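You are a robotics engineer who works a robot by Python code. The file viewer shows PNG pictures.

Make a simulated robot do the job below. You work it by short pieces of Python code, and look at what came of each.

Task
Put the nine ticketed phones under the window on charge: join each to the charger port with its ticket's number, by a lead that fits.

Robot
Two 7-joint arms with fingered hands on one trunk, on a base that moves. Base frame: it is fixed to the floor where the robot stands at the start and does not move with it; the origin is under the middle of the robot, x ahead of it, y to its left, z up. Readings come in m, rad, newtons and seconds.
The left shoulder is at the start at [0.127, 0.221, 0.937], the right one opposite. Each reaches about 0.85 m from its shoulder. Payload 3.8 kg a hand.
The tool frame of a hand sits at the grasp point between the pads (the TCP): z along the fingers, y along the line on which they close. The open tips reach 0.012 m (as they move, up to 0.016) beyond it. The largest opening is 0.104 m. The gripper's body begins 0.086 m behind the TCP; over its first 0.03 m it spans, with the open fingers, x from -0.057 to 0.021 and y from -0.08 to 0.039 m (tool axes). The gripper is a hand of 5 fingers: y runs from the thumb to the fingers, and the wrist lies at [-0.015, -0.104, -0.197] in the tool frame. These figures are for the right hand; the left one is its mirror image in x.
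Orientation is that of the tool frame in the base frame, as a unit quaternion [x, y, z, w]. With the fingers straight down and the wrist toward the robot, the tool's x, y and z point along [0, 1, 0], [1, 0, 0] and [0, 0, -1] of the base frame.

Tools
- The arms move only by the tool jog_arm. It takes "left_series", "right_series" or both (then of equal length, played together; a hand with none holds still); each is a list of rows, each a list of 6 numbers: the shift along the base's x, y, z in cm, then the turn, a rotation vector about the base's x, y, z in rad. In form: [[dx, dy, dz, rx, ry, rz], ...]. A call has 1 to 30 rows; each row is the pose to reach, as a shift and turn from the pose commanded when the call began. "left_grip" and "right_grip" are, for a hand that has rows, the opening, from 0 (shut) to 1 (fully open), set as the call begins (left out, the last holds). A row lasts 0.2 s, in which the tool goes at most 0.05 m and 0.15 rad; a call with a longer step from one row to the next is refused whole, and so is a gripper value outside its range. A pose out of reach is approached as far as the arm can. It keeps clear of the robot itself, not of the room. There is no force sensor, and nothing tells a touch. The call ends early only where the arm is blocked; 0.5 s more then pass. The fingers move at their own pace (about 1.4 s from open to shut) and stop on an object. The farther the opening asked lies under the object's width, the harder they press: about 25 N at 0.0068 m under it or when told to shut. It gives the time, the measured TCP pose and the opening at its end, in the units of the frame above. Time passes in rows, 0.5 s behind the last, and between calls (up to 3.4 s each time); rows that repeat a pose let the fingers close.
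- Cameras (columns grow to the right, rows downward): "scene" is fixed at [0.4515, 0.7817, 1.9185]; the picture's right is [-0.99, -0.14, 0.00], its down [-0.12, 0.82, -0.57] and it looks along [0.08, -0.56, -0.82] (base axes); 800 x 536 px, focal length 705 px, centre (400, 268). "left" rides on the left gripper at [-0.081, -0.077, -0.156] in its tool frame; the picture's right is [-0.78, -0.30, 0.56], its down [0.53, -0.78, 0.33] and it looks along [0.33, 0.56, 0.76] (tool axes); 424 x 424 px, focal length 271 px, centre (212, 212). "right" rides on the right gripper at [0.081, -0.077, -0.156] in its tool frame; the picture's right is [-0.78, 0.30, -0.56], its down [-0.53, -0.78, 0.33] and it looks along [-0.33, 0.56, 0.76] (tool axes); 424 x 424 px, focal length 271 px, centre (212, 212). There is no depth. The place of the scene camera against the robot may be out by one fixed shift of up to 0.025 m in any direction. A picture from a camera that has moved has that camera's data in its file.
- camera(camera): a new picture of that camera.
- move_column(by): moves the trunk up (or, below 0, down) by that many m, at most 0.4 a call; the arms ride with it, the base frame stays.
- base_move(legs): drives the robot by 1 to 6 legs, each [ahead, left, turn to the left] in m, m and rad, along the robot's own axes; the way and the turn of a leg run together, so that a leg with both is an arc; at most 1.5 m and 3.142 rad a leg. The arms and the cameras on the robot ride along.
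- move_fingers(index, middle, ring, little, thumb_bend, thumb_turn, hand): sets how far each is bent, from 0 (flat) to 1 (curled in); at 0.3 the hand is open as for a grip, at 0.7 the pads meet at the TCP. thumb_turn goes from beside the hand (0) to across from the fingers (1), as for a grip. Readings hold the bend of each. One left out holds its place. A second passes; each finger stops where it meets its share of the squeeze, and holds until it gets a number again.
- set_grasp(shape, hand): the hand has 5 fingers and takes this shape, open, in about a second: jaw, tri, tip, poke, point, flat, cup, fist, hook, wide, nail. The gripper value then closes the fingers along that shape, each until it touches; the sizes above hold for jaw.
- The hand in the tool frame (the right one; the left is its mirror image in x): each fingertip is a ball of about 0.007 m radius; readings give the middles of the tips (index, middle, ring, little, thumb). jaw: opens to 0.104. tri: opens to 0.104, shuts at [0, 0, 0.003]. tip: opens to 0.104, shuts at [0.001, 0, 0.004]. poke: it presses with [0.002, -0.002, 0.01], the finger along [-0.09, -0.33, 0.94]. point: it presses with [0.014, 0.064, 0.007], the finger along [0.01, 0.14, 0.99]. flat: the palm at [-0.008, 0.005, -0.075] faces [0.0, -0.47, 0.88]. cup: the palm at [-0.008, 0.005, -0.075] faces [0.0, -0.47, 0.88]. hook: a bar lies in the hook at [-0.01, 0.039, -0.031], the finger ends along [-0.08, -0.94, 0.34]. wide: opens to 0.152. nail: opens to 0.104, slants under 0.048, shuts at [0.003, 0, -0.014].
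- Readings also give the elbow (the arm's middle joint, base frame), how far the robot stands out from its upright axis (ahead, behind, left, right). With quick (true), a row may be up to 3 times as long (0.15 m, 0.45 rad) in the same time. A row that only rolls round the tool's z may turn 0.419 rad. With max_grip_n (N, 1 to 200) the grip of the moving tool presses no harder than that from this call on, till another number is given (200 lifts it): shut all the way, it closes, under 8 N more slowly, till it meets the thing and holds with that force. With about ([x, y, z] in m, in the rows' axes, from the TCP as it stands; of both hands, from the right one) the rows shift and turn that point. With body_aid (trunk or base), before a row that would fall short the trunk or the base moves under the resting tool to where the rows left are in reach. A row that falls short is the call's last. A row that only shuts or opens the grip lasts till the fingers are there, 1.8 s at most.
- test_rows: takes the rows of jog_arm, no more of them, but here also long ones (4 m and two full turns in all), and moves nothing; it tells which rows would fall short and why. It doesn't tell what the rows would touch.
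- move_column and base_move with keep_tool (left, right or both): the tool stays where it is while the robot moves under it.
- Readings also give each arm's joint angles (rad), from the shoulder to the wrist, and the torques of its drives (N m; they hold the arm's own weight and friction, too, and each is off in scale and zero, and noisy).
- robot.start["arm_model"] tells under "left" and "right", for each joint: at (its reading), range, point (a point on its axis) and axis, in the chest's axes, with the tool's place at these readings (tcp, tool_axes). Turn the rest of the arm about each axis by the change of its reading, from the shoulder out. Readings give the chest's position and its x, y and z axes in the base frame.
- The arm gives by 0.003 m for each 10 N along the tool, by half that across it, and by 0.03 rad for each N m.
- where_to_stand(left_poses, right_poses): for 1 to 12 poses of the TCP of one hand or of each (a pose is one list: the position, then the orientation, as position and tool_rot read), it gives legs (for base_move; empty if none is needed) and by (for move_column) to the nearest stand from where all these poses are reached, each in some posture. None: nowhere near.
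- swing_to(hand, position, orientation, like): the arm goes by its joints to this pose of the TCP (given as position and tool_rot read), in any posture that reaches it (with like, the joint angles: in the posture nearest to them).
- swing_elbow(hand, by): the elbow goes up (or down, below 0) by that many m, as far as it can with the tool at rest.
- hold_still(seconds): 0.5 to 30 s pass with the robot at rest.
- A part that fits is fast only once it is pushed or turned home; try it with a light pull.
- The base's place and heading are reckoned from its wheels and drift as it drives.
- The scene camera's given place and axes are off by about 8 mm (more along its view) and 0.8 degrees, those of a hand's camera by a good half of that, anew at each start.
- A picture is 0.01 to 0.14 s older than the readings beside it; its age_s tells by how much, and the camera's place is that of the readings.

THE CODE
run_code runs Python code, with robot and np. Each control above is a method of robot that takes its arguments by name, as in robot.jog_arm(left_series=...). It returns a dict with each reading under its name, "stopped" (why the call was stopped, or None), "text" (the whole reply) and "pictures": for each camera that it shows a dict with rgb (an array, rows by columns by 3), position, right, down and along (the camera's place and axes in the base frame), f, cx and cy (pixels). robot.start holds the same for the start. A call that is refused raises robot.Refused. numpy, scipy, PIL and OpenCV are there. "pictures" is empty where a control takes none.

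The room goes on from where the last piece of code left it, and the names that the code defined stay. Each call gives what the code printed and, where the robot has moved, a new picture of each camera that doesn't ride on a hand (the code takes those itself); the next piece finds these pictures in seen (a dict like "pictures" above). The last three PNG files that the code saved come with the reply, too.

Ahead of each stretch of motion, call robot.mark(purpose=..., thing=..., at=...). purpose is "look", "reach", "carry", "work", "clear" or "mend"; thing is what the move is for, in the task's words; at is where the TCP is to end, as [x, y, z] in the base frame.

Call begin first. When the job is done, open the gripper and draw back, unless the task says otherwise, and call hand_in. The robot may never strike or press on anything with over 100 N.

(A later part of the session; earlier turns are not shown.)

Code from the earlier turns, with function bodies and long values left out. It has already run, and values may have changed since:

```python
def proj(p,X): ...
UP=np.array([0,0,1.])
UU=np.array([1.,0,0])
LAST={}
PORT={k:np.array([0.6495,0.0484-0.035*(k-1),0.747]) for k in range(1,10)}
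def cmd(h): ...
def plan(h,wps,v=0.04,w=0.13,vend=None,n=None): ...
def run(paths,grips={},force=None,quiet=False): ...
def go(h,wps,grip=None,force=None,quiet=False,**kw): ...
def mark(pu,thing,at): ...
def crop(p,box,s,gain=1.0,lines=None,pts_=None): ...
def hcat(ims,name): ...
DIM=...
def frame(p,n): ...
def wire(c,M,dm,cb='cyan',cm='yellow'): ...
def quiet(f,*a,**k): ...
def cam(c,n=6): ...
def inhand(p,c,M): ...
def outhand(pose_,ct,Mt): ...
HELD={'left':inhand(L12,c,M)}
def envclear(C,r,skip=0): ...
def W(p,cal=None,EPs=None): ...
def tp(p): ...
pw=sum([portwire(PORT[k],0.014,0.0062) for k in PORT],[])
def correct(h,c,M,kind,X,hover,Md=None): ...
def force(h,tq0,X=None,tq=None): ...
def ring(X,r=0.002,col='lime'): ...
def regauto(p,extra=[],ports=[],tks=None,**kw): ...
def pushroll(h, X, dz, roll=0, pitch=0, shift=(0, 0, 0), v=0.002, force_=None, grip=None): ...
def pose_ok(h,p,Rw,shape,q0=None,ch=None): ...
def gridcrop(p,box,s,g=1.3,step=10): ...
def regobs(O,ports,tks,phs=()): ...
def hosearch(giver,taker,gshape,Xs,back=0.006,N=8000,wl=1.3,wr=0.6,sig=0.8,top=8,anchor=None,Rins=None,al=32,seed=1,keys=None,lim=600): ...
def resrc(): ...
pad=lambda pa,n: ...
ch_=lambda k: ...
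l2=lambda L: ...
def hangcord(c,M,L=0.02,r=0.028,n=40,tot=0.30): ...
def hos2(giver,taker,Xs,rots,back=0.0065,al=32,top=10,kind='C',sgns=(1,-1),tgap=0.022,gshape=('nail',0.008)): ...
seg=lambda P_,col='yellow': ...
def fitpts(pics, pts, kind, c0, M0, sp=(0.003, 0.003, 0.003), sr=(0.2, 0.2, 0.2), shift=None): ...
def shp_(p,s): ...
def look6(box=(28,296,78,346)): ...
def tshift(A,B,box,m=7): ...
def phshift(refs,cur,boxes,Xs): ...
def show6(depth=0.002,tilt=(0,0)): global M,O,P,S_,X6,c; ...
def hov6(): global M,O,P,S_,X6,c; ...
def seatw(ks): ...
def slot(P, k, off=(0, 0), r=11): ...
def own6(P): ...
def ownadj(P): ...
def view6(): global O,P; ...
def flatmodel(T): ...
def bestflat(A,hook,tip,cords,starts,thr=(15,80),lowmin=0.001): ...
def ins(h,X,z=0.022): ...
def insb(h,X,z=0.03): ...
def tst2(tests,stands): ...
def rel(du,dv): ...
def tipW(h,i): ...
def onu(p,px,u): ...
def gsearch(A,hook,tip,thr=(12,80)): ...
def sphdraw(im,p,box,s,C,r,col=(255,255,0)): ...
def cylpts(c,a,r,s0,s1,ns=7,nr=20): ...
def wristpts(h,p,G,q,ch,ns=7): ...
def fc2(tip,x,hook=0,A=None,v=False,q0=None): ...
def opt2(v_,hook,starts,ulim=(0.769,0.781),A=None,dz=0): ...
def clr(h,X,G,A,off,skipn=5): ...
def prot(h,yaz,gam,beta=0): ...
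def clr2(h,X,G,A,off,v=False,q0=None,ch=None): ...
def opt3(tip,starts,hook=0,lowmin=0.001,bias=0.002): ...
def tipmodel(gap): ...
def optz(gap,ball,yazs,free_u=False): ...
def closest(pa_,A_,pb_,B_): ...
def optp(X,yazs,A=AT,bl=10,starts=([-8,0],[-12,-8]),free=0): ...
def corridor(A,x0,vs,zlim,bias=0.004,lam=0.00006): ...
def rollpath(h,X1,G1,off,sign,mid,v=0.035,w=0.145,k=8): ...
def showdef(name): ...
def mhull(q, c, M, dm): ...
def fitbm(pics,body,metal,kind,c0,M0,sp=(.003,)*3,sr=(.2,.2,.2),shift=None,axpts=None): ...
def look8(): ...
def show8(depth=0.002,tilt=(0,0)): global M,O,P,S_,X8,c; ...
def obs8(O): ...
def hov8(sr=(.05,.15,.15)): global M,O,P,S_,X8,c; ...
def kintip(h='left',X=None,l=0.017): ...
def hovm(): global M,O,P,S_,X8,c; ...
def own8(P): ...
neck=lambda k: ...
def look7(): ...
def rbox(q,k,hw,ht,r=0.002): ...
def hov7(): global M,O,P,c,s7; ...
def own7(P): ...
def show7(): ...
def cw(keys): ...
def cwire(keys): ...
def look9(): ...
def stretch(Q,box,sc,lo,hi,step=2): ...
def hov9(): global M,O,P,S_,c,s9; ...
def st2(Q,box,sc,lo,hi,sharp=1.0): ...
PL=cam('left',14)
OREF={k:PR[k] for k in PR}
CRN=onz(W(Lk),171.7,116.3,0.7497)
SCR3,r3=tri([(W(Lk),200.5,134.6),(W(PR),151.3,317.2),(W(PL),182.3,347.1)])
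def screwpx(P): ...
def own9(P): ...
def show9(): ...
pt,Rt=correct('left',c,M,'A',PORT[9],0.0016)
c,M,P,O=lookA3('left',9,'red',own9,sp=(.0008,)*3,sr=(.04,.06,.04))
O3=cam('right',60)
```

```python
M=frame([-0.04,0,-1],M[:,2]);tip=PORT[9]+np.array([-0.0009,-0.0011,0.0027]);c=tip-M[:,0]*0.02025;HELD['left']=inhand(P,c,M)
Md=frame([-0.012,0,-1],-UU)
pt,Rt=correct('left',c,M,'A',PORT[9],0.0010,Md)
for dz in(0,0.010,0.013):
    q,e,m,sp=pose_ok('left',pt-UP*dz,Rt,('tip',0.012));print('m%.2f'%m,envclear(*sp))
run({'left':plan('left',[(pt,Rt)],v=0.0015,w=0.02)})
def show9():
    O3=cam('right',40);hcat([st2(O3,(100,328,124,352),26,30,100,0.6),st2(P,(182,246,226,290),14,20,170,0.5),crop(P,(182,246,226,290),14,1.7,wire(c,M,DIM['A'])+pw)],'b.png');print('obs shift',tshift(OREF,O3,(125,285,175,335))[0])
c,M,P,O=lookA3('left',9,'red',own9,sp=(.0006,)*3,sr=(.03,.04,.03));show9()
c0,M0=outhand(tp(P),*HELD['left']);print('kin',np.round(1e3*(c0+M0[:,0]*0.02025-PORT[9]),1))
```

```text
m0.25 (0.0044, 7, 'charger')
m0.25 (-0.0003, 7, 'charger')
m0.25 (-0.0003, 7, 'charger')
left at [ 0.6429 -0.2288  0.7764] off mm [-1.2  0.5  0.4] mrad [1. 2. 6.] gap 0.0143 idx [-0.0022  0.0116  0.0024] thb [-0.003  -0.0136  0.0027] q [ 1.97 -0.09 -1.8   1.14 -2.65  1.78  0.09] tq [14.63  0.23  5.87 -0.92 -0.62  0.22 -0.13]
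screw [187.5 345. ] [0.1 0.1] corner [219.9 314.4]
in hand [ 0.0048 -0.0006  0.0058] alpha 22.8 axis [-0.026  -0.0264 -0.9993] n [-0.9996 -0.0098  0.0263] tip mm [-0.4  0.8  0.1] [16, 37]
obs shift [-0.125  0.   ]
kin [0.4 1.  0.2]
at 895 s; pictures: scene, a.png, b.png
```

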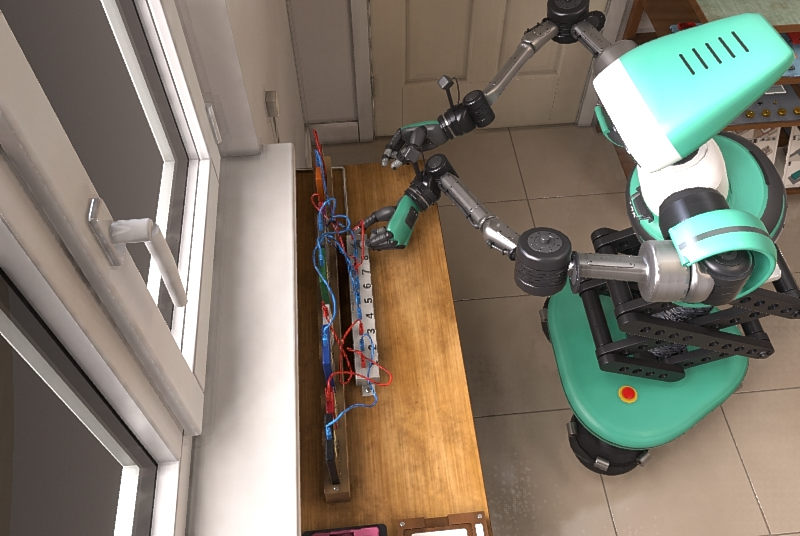

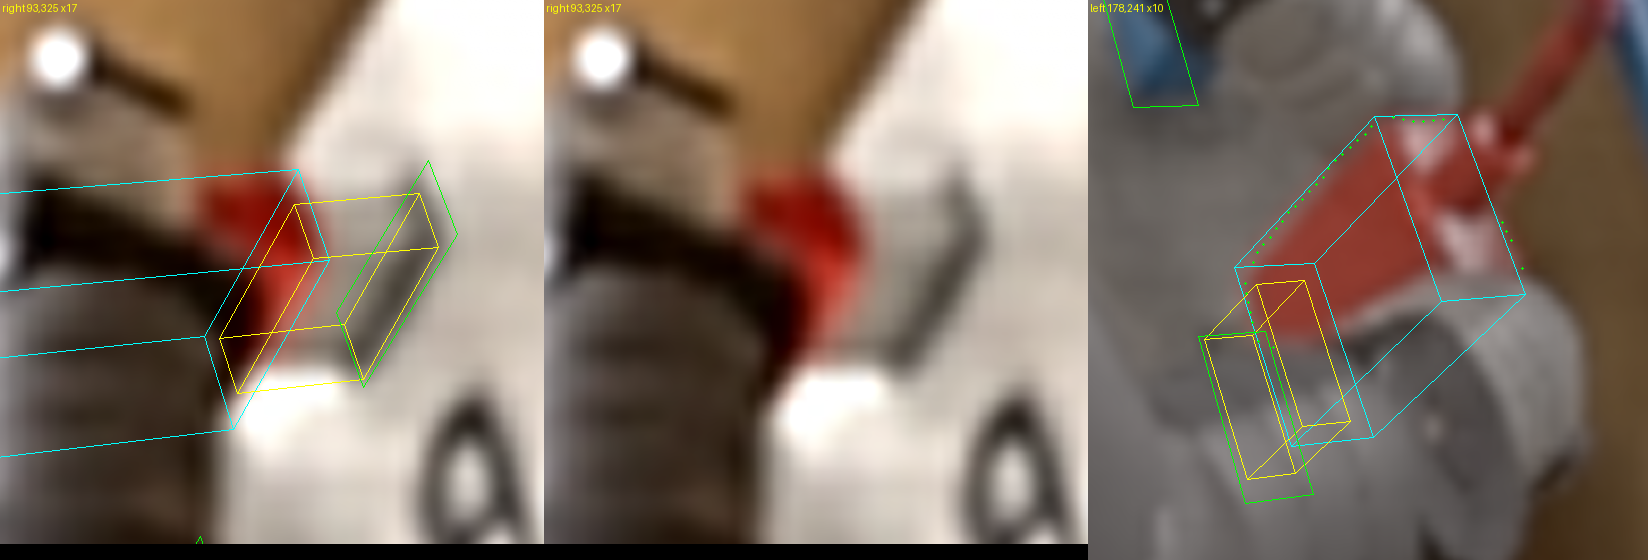

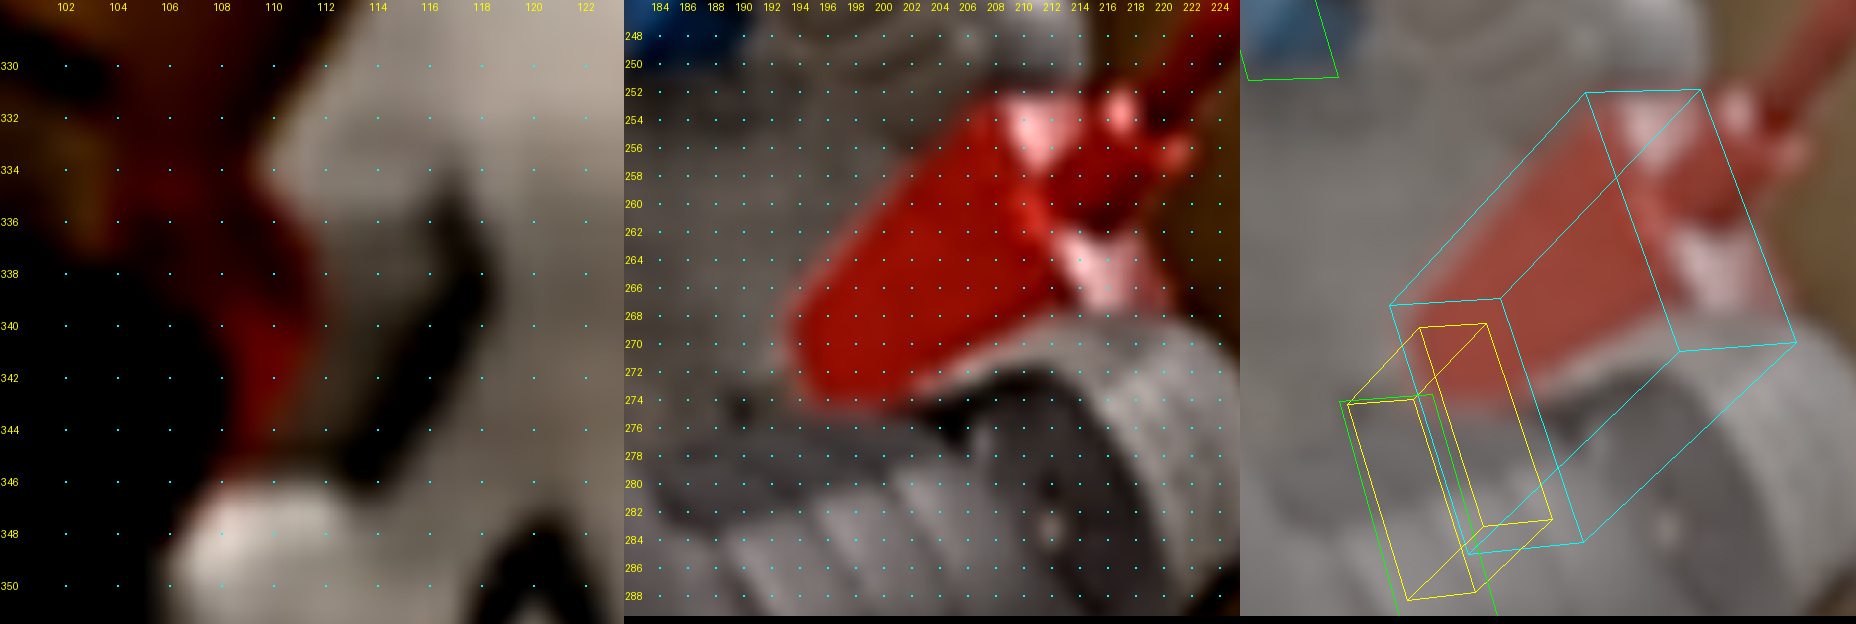

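```python
t,Rt=cmd('left')
run({'left':[(t+np.array([-0.0006,-0.0004,0.0018]),Rt),(t+np.array([-0.0021,-0.0012,0.0016]),Rt),(t+np.array([-0.0021,-0.0012,0.0006]),Rt)]})
c,M,P,O=lookA3('left',9,'red',own9,sp=(.0006,)*3,sr=(.03,.04,.03));show9()
```

```text
left at [ 0.6419 -0.2303  0.778 ] off mm [-0.1  0.2  1.4] mrad [0. 2. 3.] gap 0.0141 idx [-0.0012  0.0125  0.0027] thb [-0.0016 -0.0132  0.003 ] q [ 1.97 -0.09 -1.8   1.15 -2.64  1.79  0.09] tq [14.57 -0.7   6.08 -1.46 -0.67  0.16 -0.09]
screw [189.6 343.3] [0.1 0.1] corner [221.5 313.2]
in hand [ 0.005  -0.0008  0.006 ] alpha 25.3 axis [ 0.0159 -0.0238 -0.9996] n [-0.9998 -0.009  -0.0157] tip mm [-2.1 -0.2  1.1] [12, 41]
obs shift [0.125 0.   ]
at 896 s; pictures: scene, a.png, b.png
```

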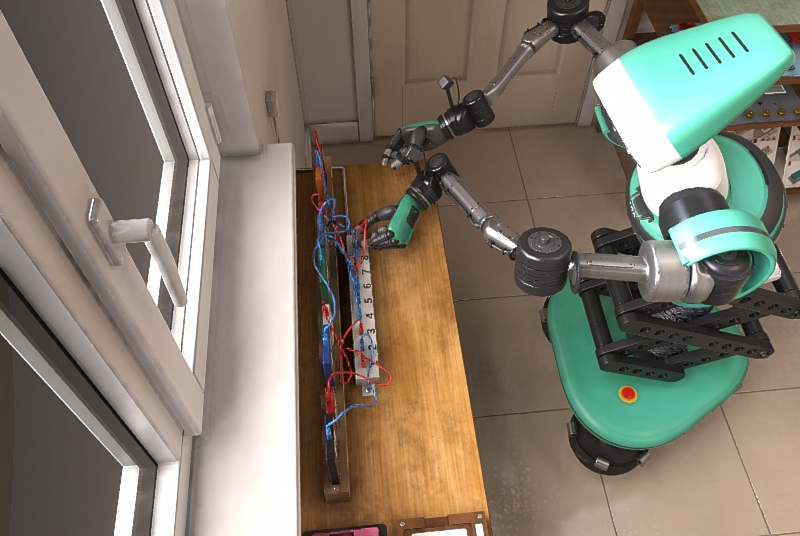

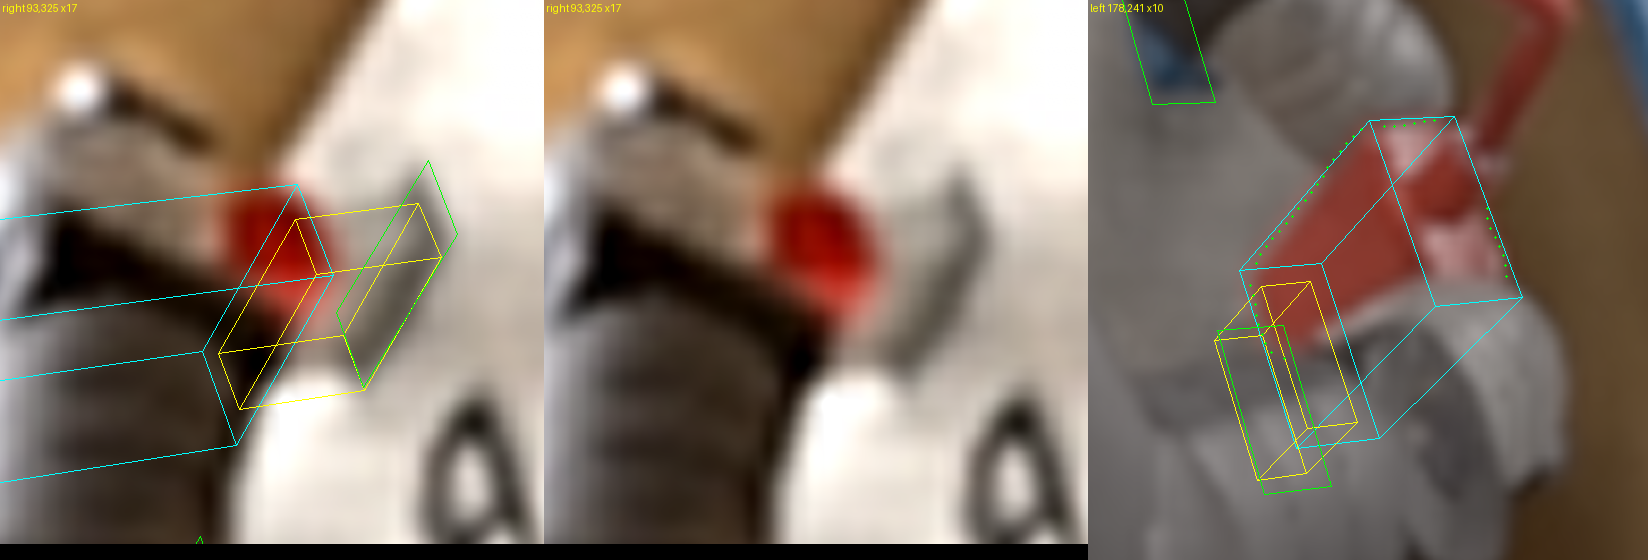

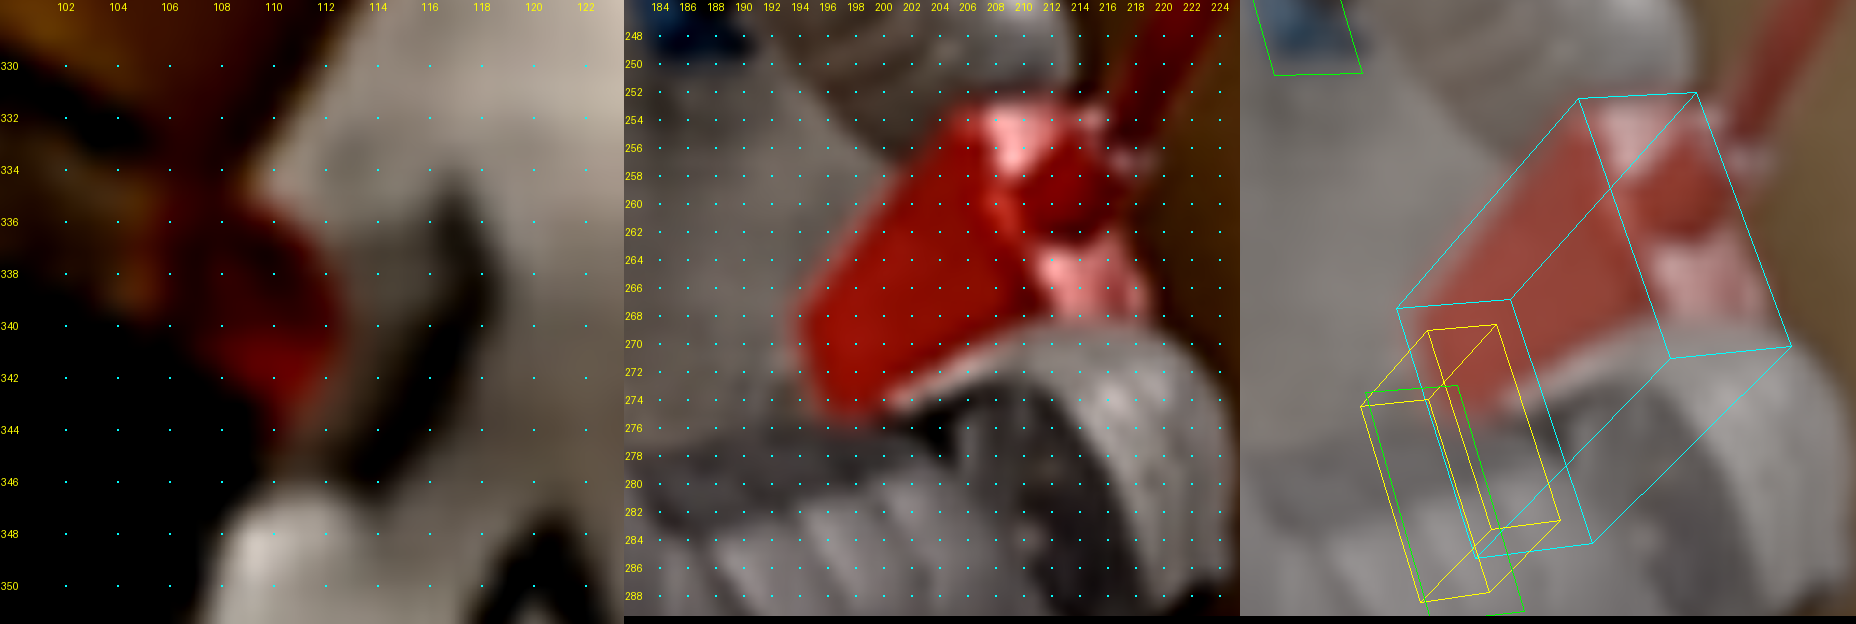

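```python
tq0=np.array(LAST['left_joint torques'])
t,Rt=cmd('left');run({'left':[(t+np.array([0.00016*i,-0.0002-0.00012*i,-0.0015*i]),Rt) for i in range(1,5)]})
print(force('left',tq0,PORT[9]));c,M,P,O=lookS3('left',9,'red',own9,0.004);show9()
```

```text
left at [ 0.64   -0.2305  0.7753] off mm [-2.7  0.7  4.7] mrad [-0. -5.  6.] gap 0.0142 idx [-0.0012  0.0125  0.0027] thb [-0.0019 -0.013   0.0034] q [ 1.97 -0.09 -1.81  1.14 -2.65  1.78  0.09] tq [12.31  0.11  5.49 -0.57  0.29 -0.08 -0.3 ]
(array([ 0.5, -0. ,  4. ]), array([ 0.32,  0.88,  0.19,  0.48,  0.06, -0.07, -0.04]))
screw [190.9 342.5] [0.2 0. ] corner [223.4 312. ]
depth 2.9 top->+v 6.1 top->wall -0.4 yaw 1.3 lat [-0.3 -0. ] [12, 41]
in hand [0.005  0.0007 0.008 ]
obs shift [ 0.125 -0.5  ]
at 897 s; pictures: scene, a.png, b.png
```

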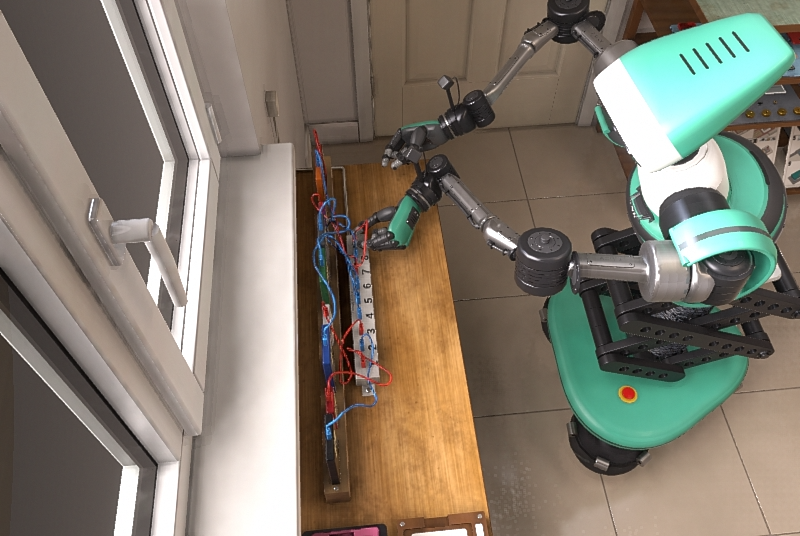

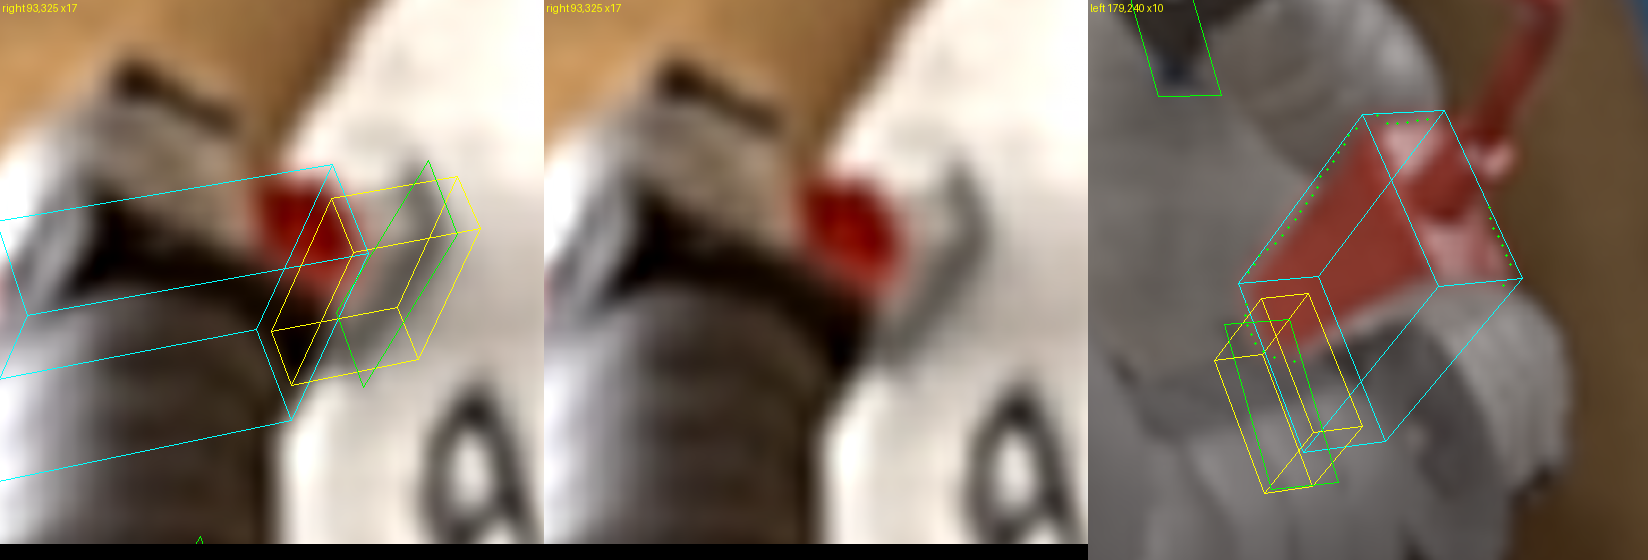

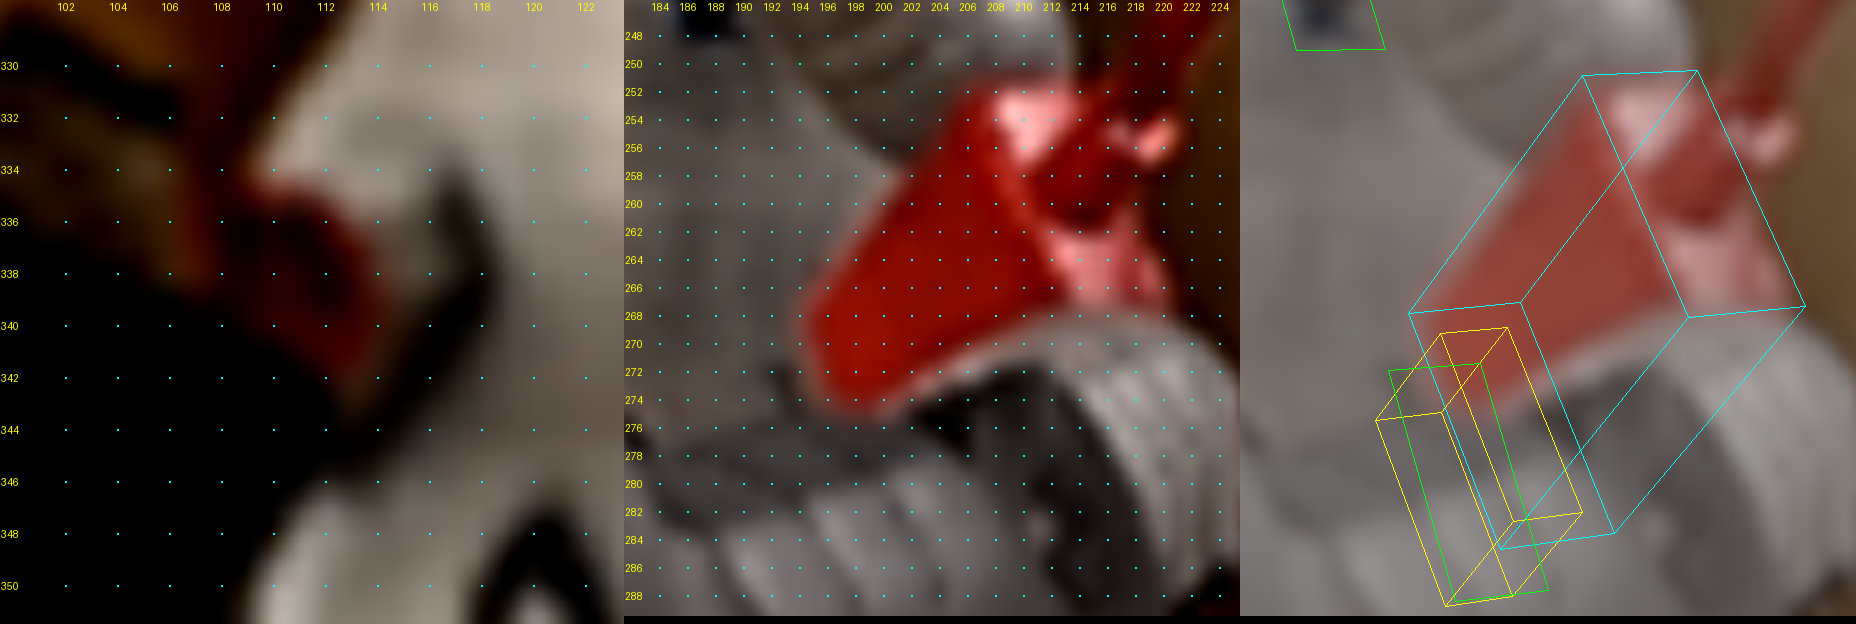

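```python
pushroll('left',PORT[9],0.009,shift=(0.0010,-0.0028,0),v=0.002,force_=18,grip=0)
print(force('left',tq0,PORT[9]));c,M,P,O=lookS3('left',9,'red',own9,0.007);show9()
```

```text
left at [ 0.6432 -0.2339  0.7687] off mm [-0.5  0.   7.1] mrad [ 0. -8.  4.] gap 0.0142 idx [-0.0035  0.0122  0.0031] thb [-0.0019 -0.013   0.0034] q [ 1.95 -0.11 -1.82  1.11 -2.66  1.77  0.1 ] tq [ 9.81 -0.57  4.37  0.35  1.18 -0.9  -0.43]
(array([-0.9,  1.8,  9.1]), array([ 0.71,  0.91, -0.33,  0.73,  0.06, -0.08, -0.01]))
screw [191.7 336.7] [-0.  -0.1] corner [224.7 305.4]
depth 8.5 top->+v -2.1 top->wall 4.4 yaw -0.4 lat [ 0.2 -0.2] [13, 43]
in hand [0.0036 0.0008 0.0063]
obs shift [ 0.5  -0.75]
at 899 s; pictures: scene, a.png, b.png
```

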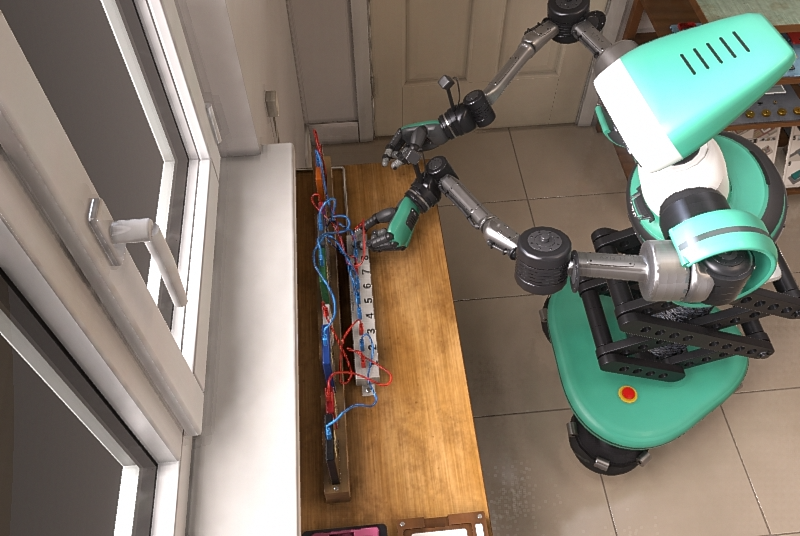

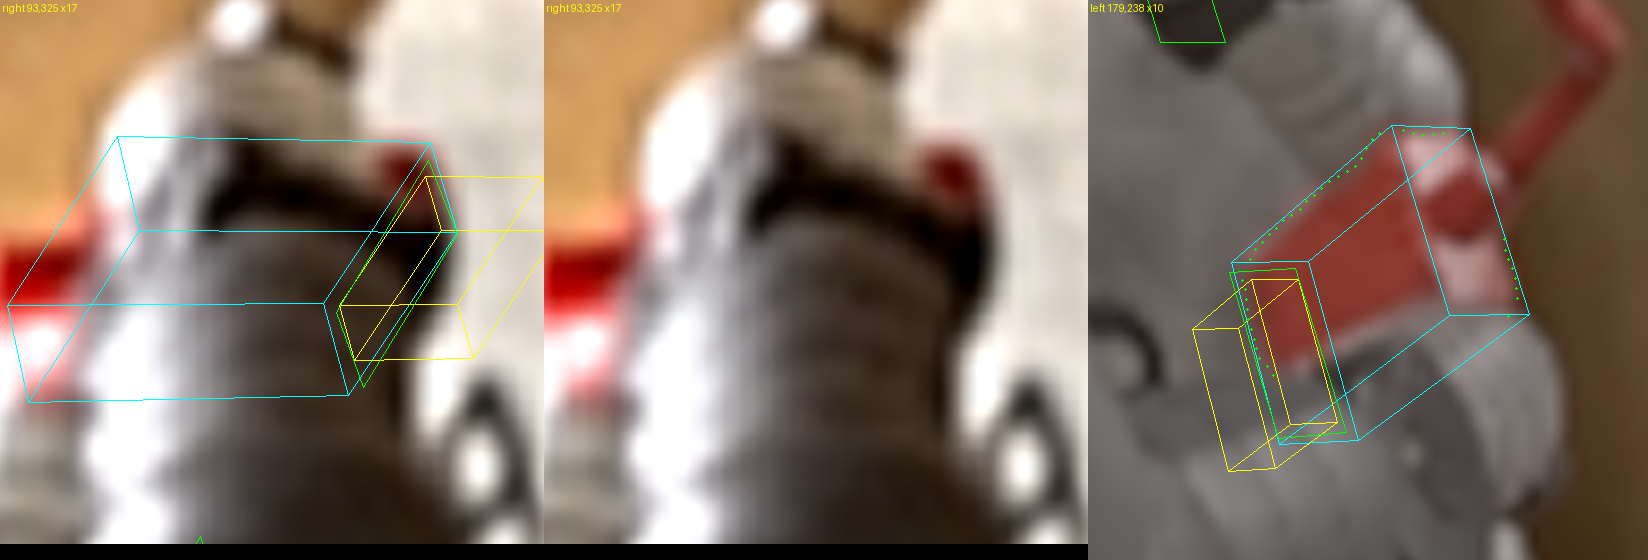

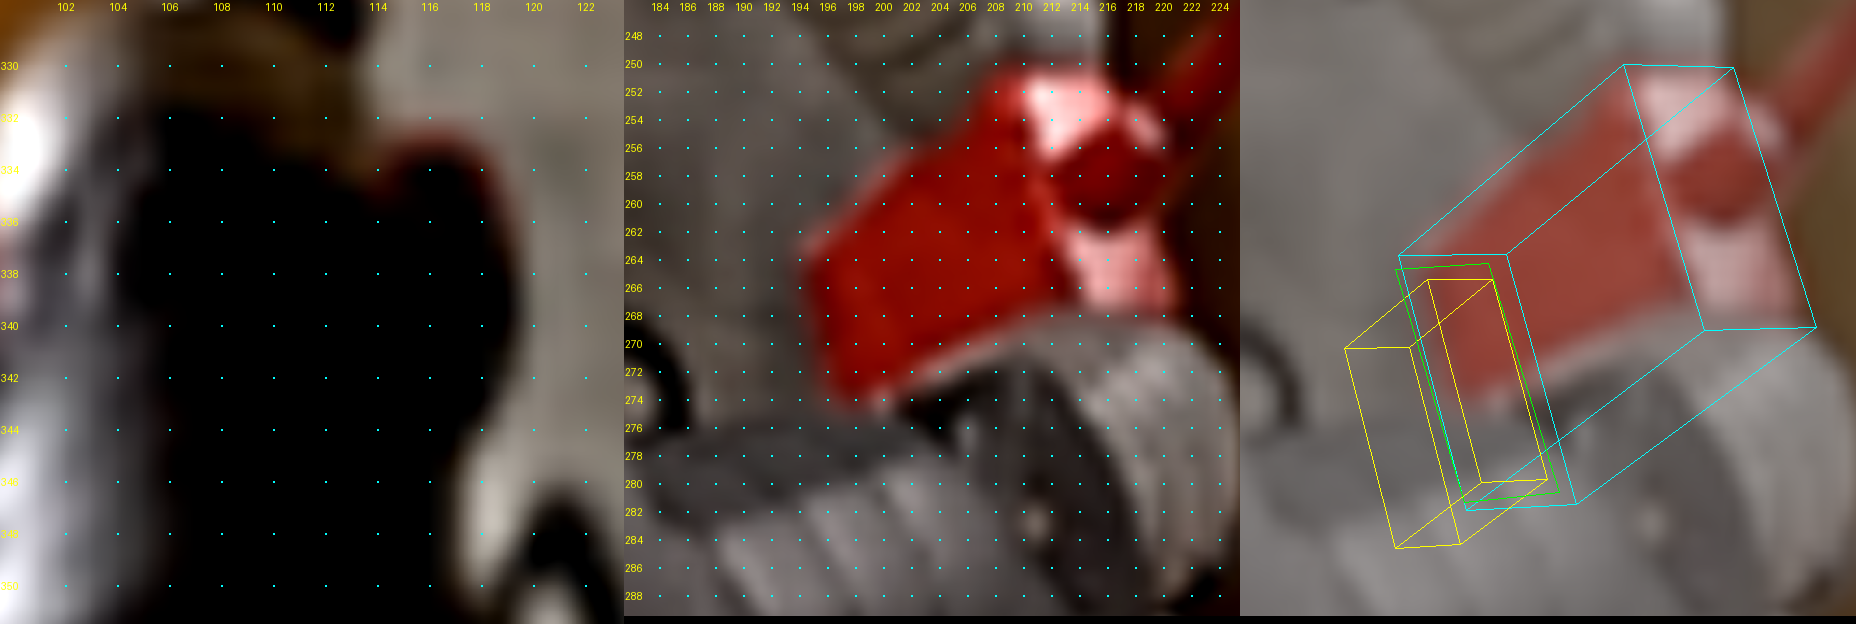

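```python
pushroll('left',PORT[9],0.003,shift=(-0.0014,0.0005,0),v=0.0015)
print(force('left',tq0,PORT[9]));c,M,P,O=lookS3('left',9,'red',own9,0.009);Pa,Oa=P,O;show9()
```

```text
left at [ 0.6411 -0.2331  0.7671] off mm [-1.1  0.3  8.5] mrad [  1. -14.   3.] gap 0.0144 idx [-0.0035  0.0122  0.0031] thb [-0.0026 -0.0117  0.0019] q [ 1.95 -0.11 -1.82  1.12 -2.66  1.77  0.11] tq [ 6.9  -1.49  4.1   0.36  1.98 -0.87 -0.66]
(array([ 0.7,  1.6, 12.4]), array([ 0.13,  0.27,  0.02,  0.16, -0.03, -0.01, -0.07]))
screw [193.2 336.2] [0.1 0. ] corner [226.5 305.1]
depth 8.6 top->+v 1.8 top->wall 1.2 yaw -2.1 lat [ 0.4 -0.1] [14, 43]
in hand [0.0028 0.0016 0.0072]
obs shift [ 0.5   -0.875]
at 900 s; pictures: scene, a.png, b.png
```

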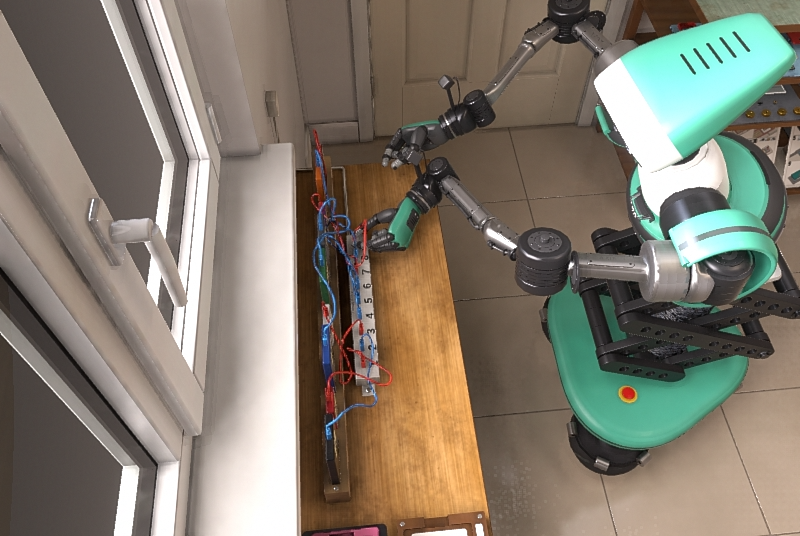

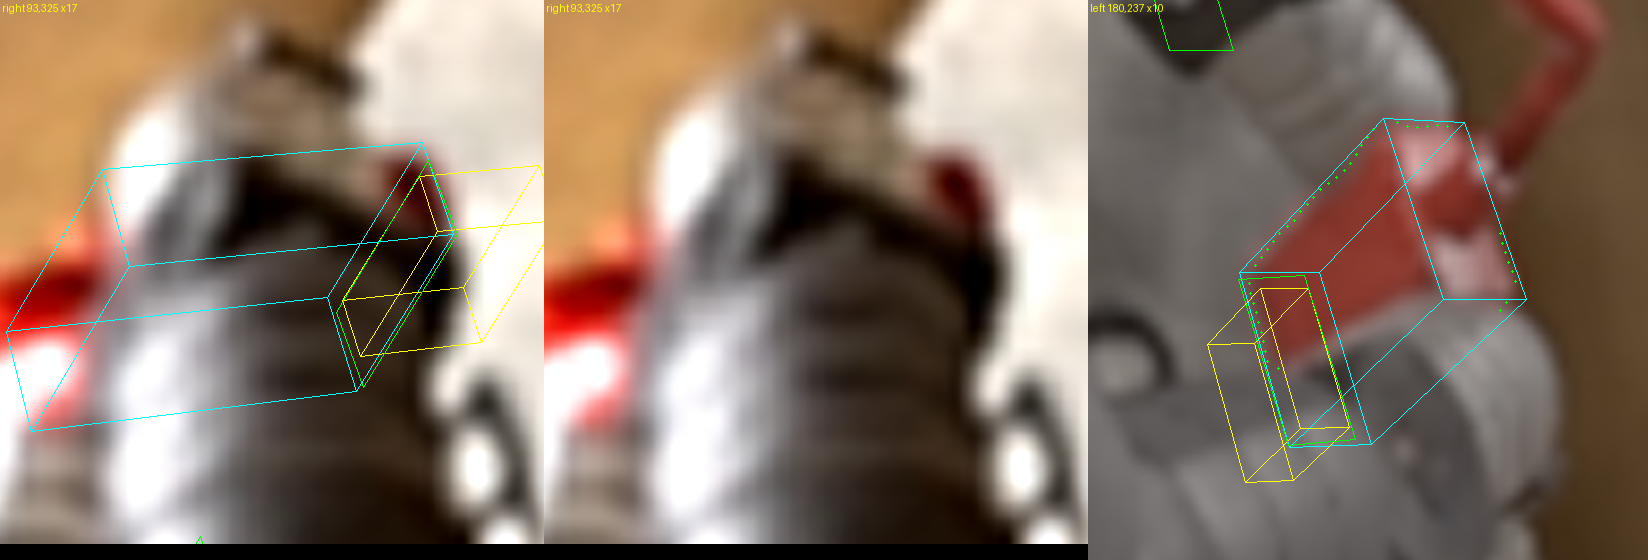

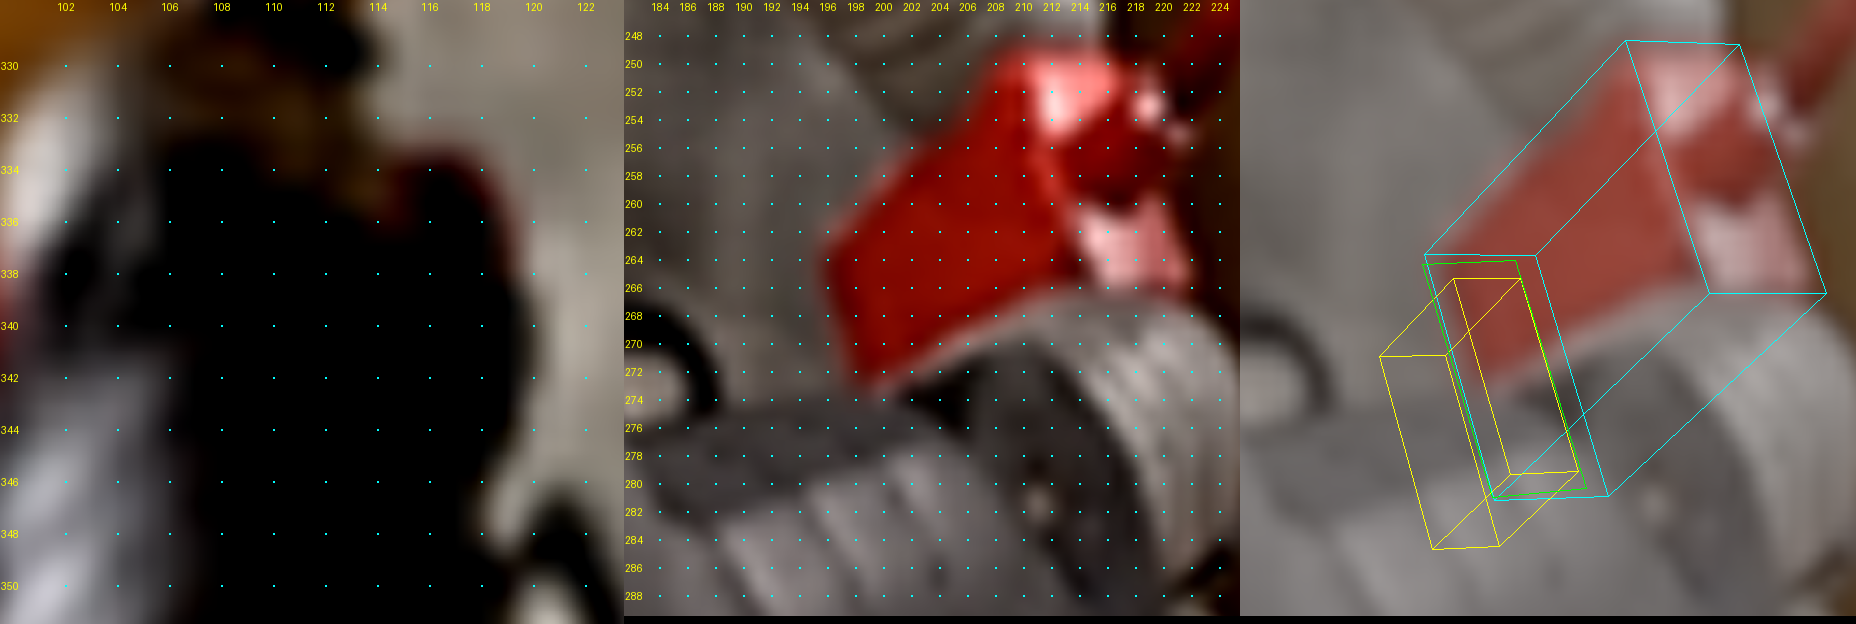

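```python
t,Rt=cmd('left')
go('left',[(t+UP*0.0150+np.array([-0.0003,0.0012,0]),Rt)],v=0.004)
print(force('left',tq0,PORT[9]));c,M,P,O=lookS3('left',9,'red',own9,0.009)
print('obs shift',tshift(OREF,O,(125,285,175,335))[0])
hcat([crop(Pa,(180,240,235,300),9,1.7,seatw([9])+neck(9)),crop(P,(180,240,235,300),9,1.7,seatw([9])+neck(9)),crop(Oa,(80,315,130,365),9,1.9,seatw([9])+neck(9)),crop(O,(80,315,130,365),9,1.9,seatw([9])+neck(9))],'b.png')
```

```text
left at [ 0.6426 -0.2328  0.7717] off mm [ 0.7 -0.6 -1.9] mrad [ 1.  5. -1.] gap 0.0127 idx [-0.0021  0.0119  0.0034] thb [-0.0002 -0.0129  0.0019] q [ 1.97 -0.09 -1.81  1.14 -2.64  1.78  0.09] tq [20.65  0.16  8.21 -2.2  -2.62  1.12  0.17]
(array([  1.5,  -1.4, -10.2]), array([ 0.06,  0.46,  0.38,  0.12,  0.01, -0.03, -0.1 ]))
screw [191.8 338. ] [0.1 0.1] corner [224.1 307.2]
depth 8.4 top->+v -0.9 top->wall 1.9 yaw 1.5 lat [-0.3  0. ] [10, 37]
in hand [0.0068 0.0012 0.0083]
obs shift [0.   0.75]
at 901 s; pictures: scene, a.png, b.png
```

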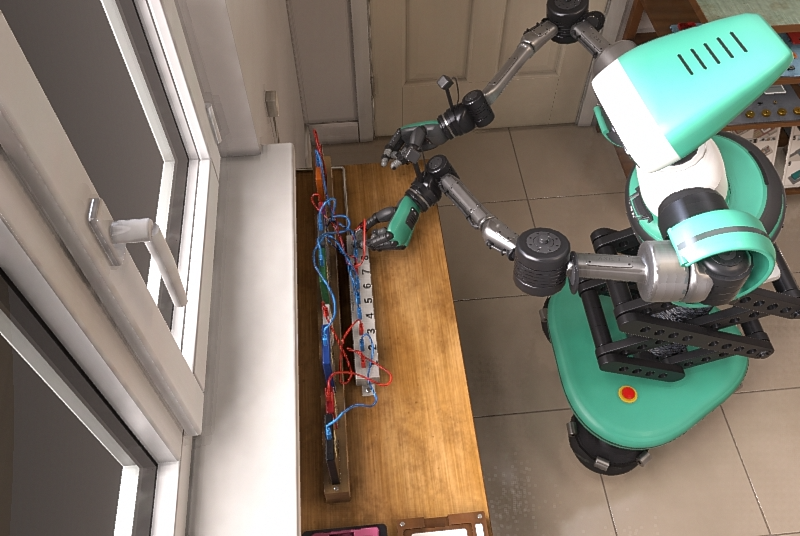

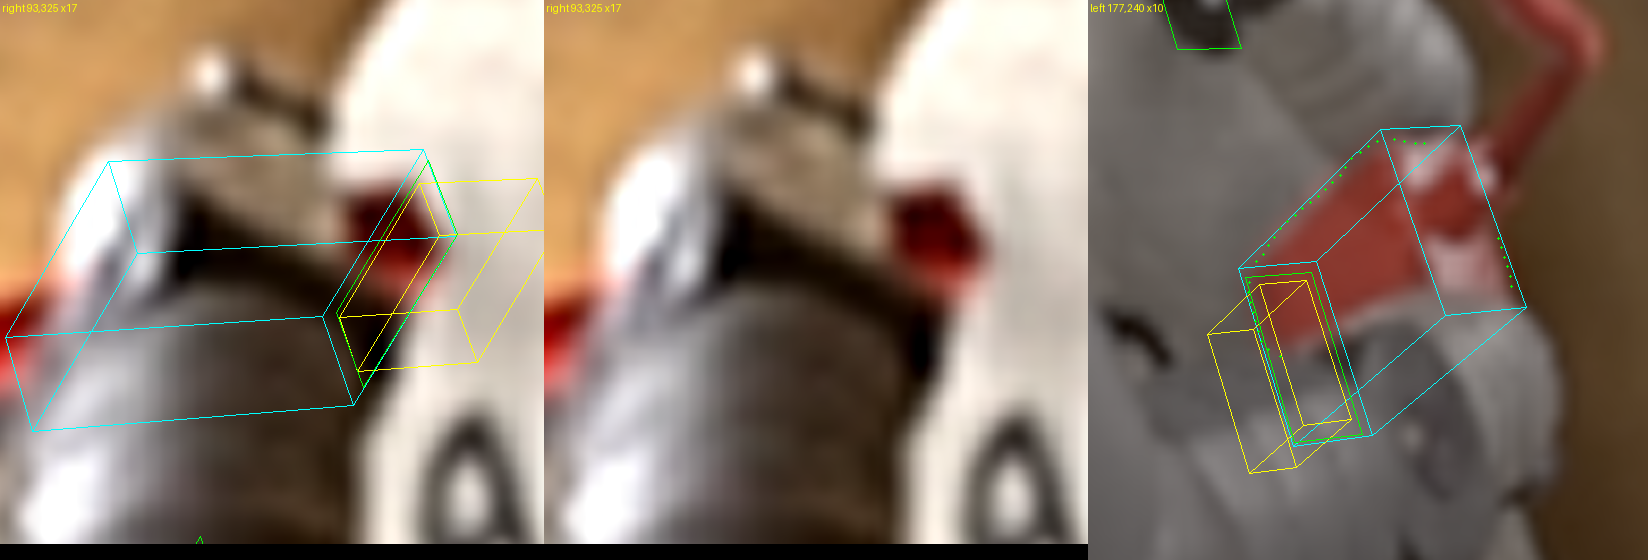

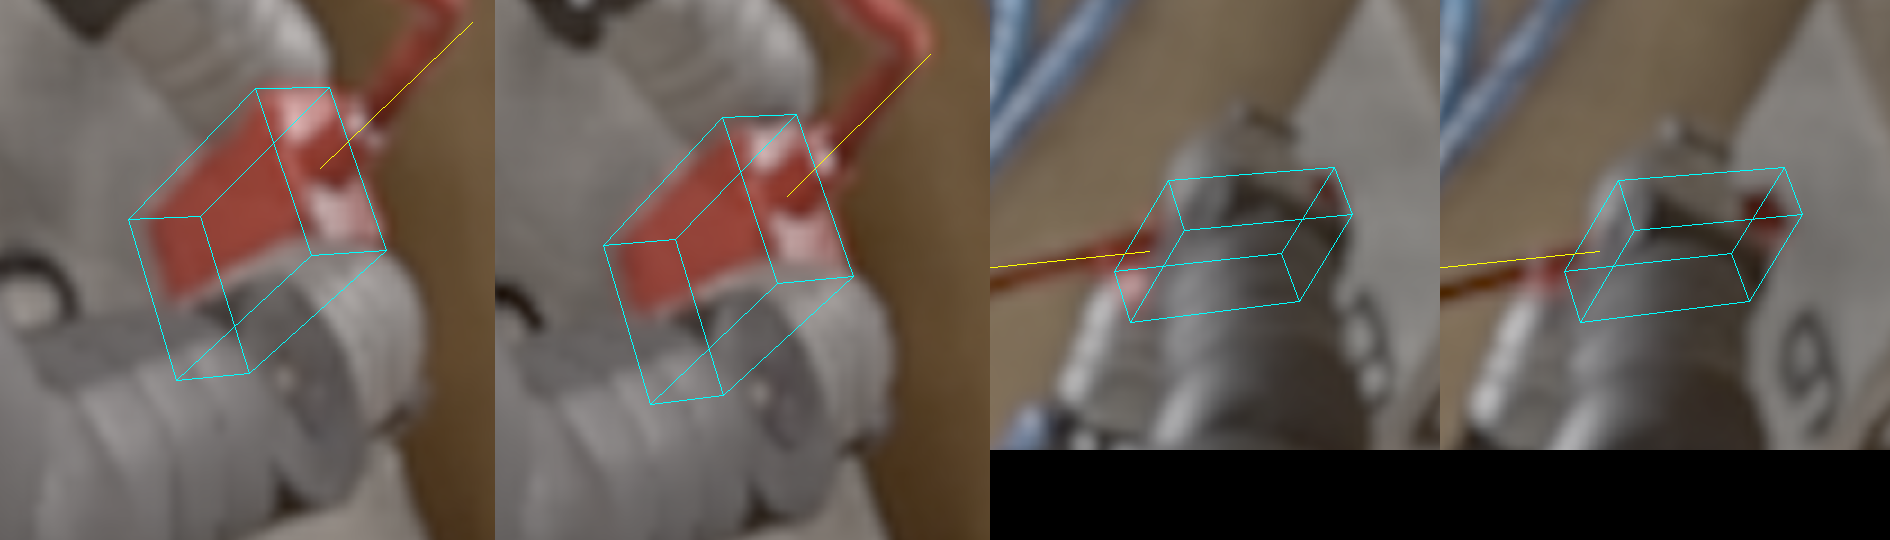

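```python
PL=cam('left',12);own9(PL);PR=cam('right',12);PS=cam('scene',14)
for kk in('position','right','down','along','pose','ep','adj','cx','cy'):
    if kk in OREF: PR[kk]=OREF[kk]
hcat([gridcrop(PL,(130,80,424,330),4,1.5,20)],'a.png')
hcat([gridcrop(PS,(305,180,420,290),8,1.3,10),gridcrop(PR,(0,260,130,424),5,1.8,20)],'b.png')
```

```text
screw [191.8 338. ] [0.1 0.1] corner [224.1 307.2]
at 901 s; pictures: a.png, b.png
```

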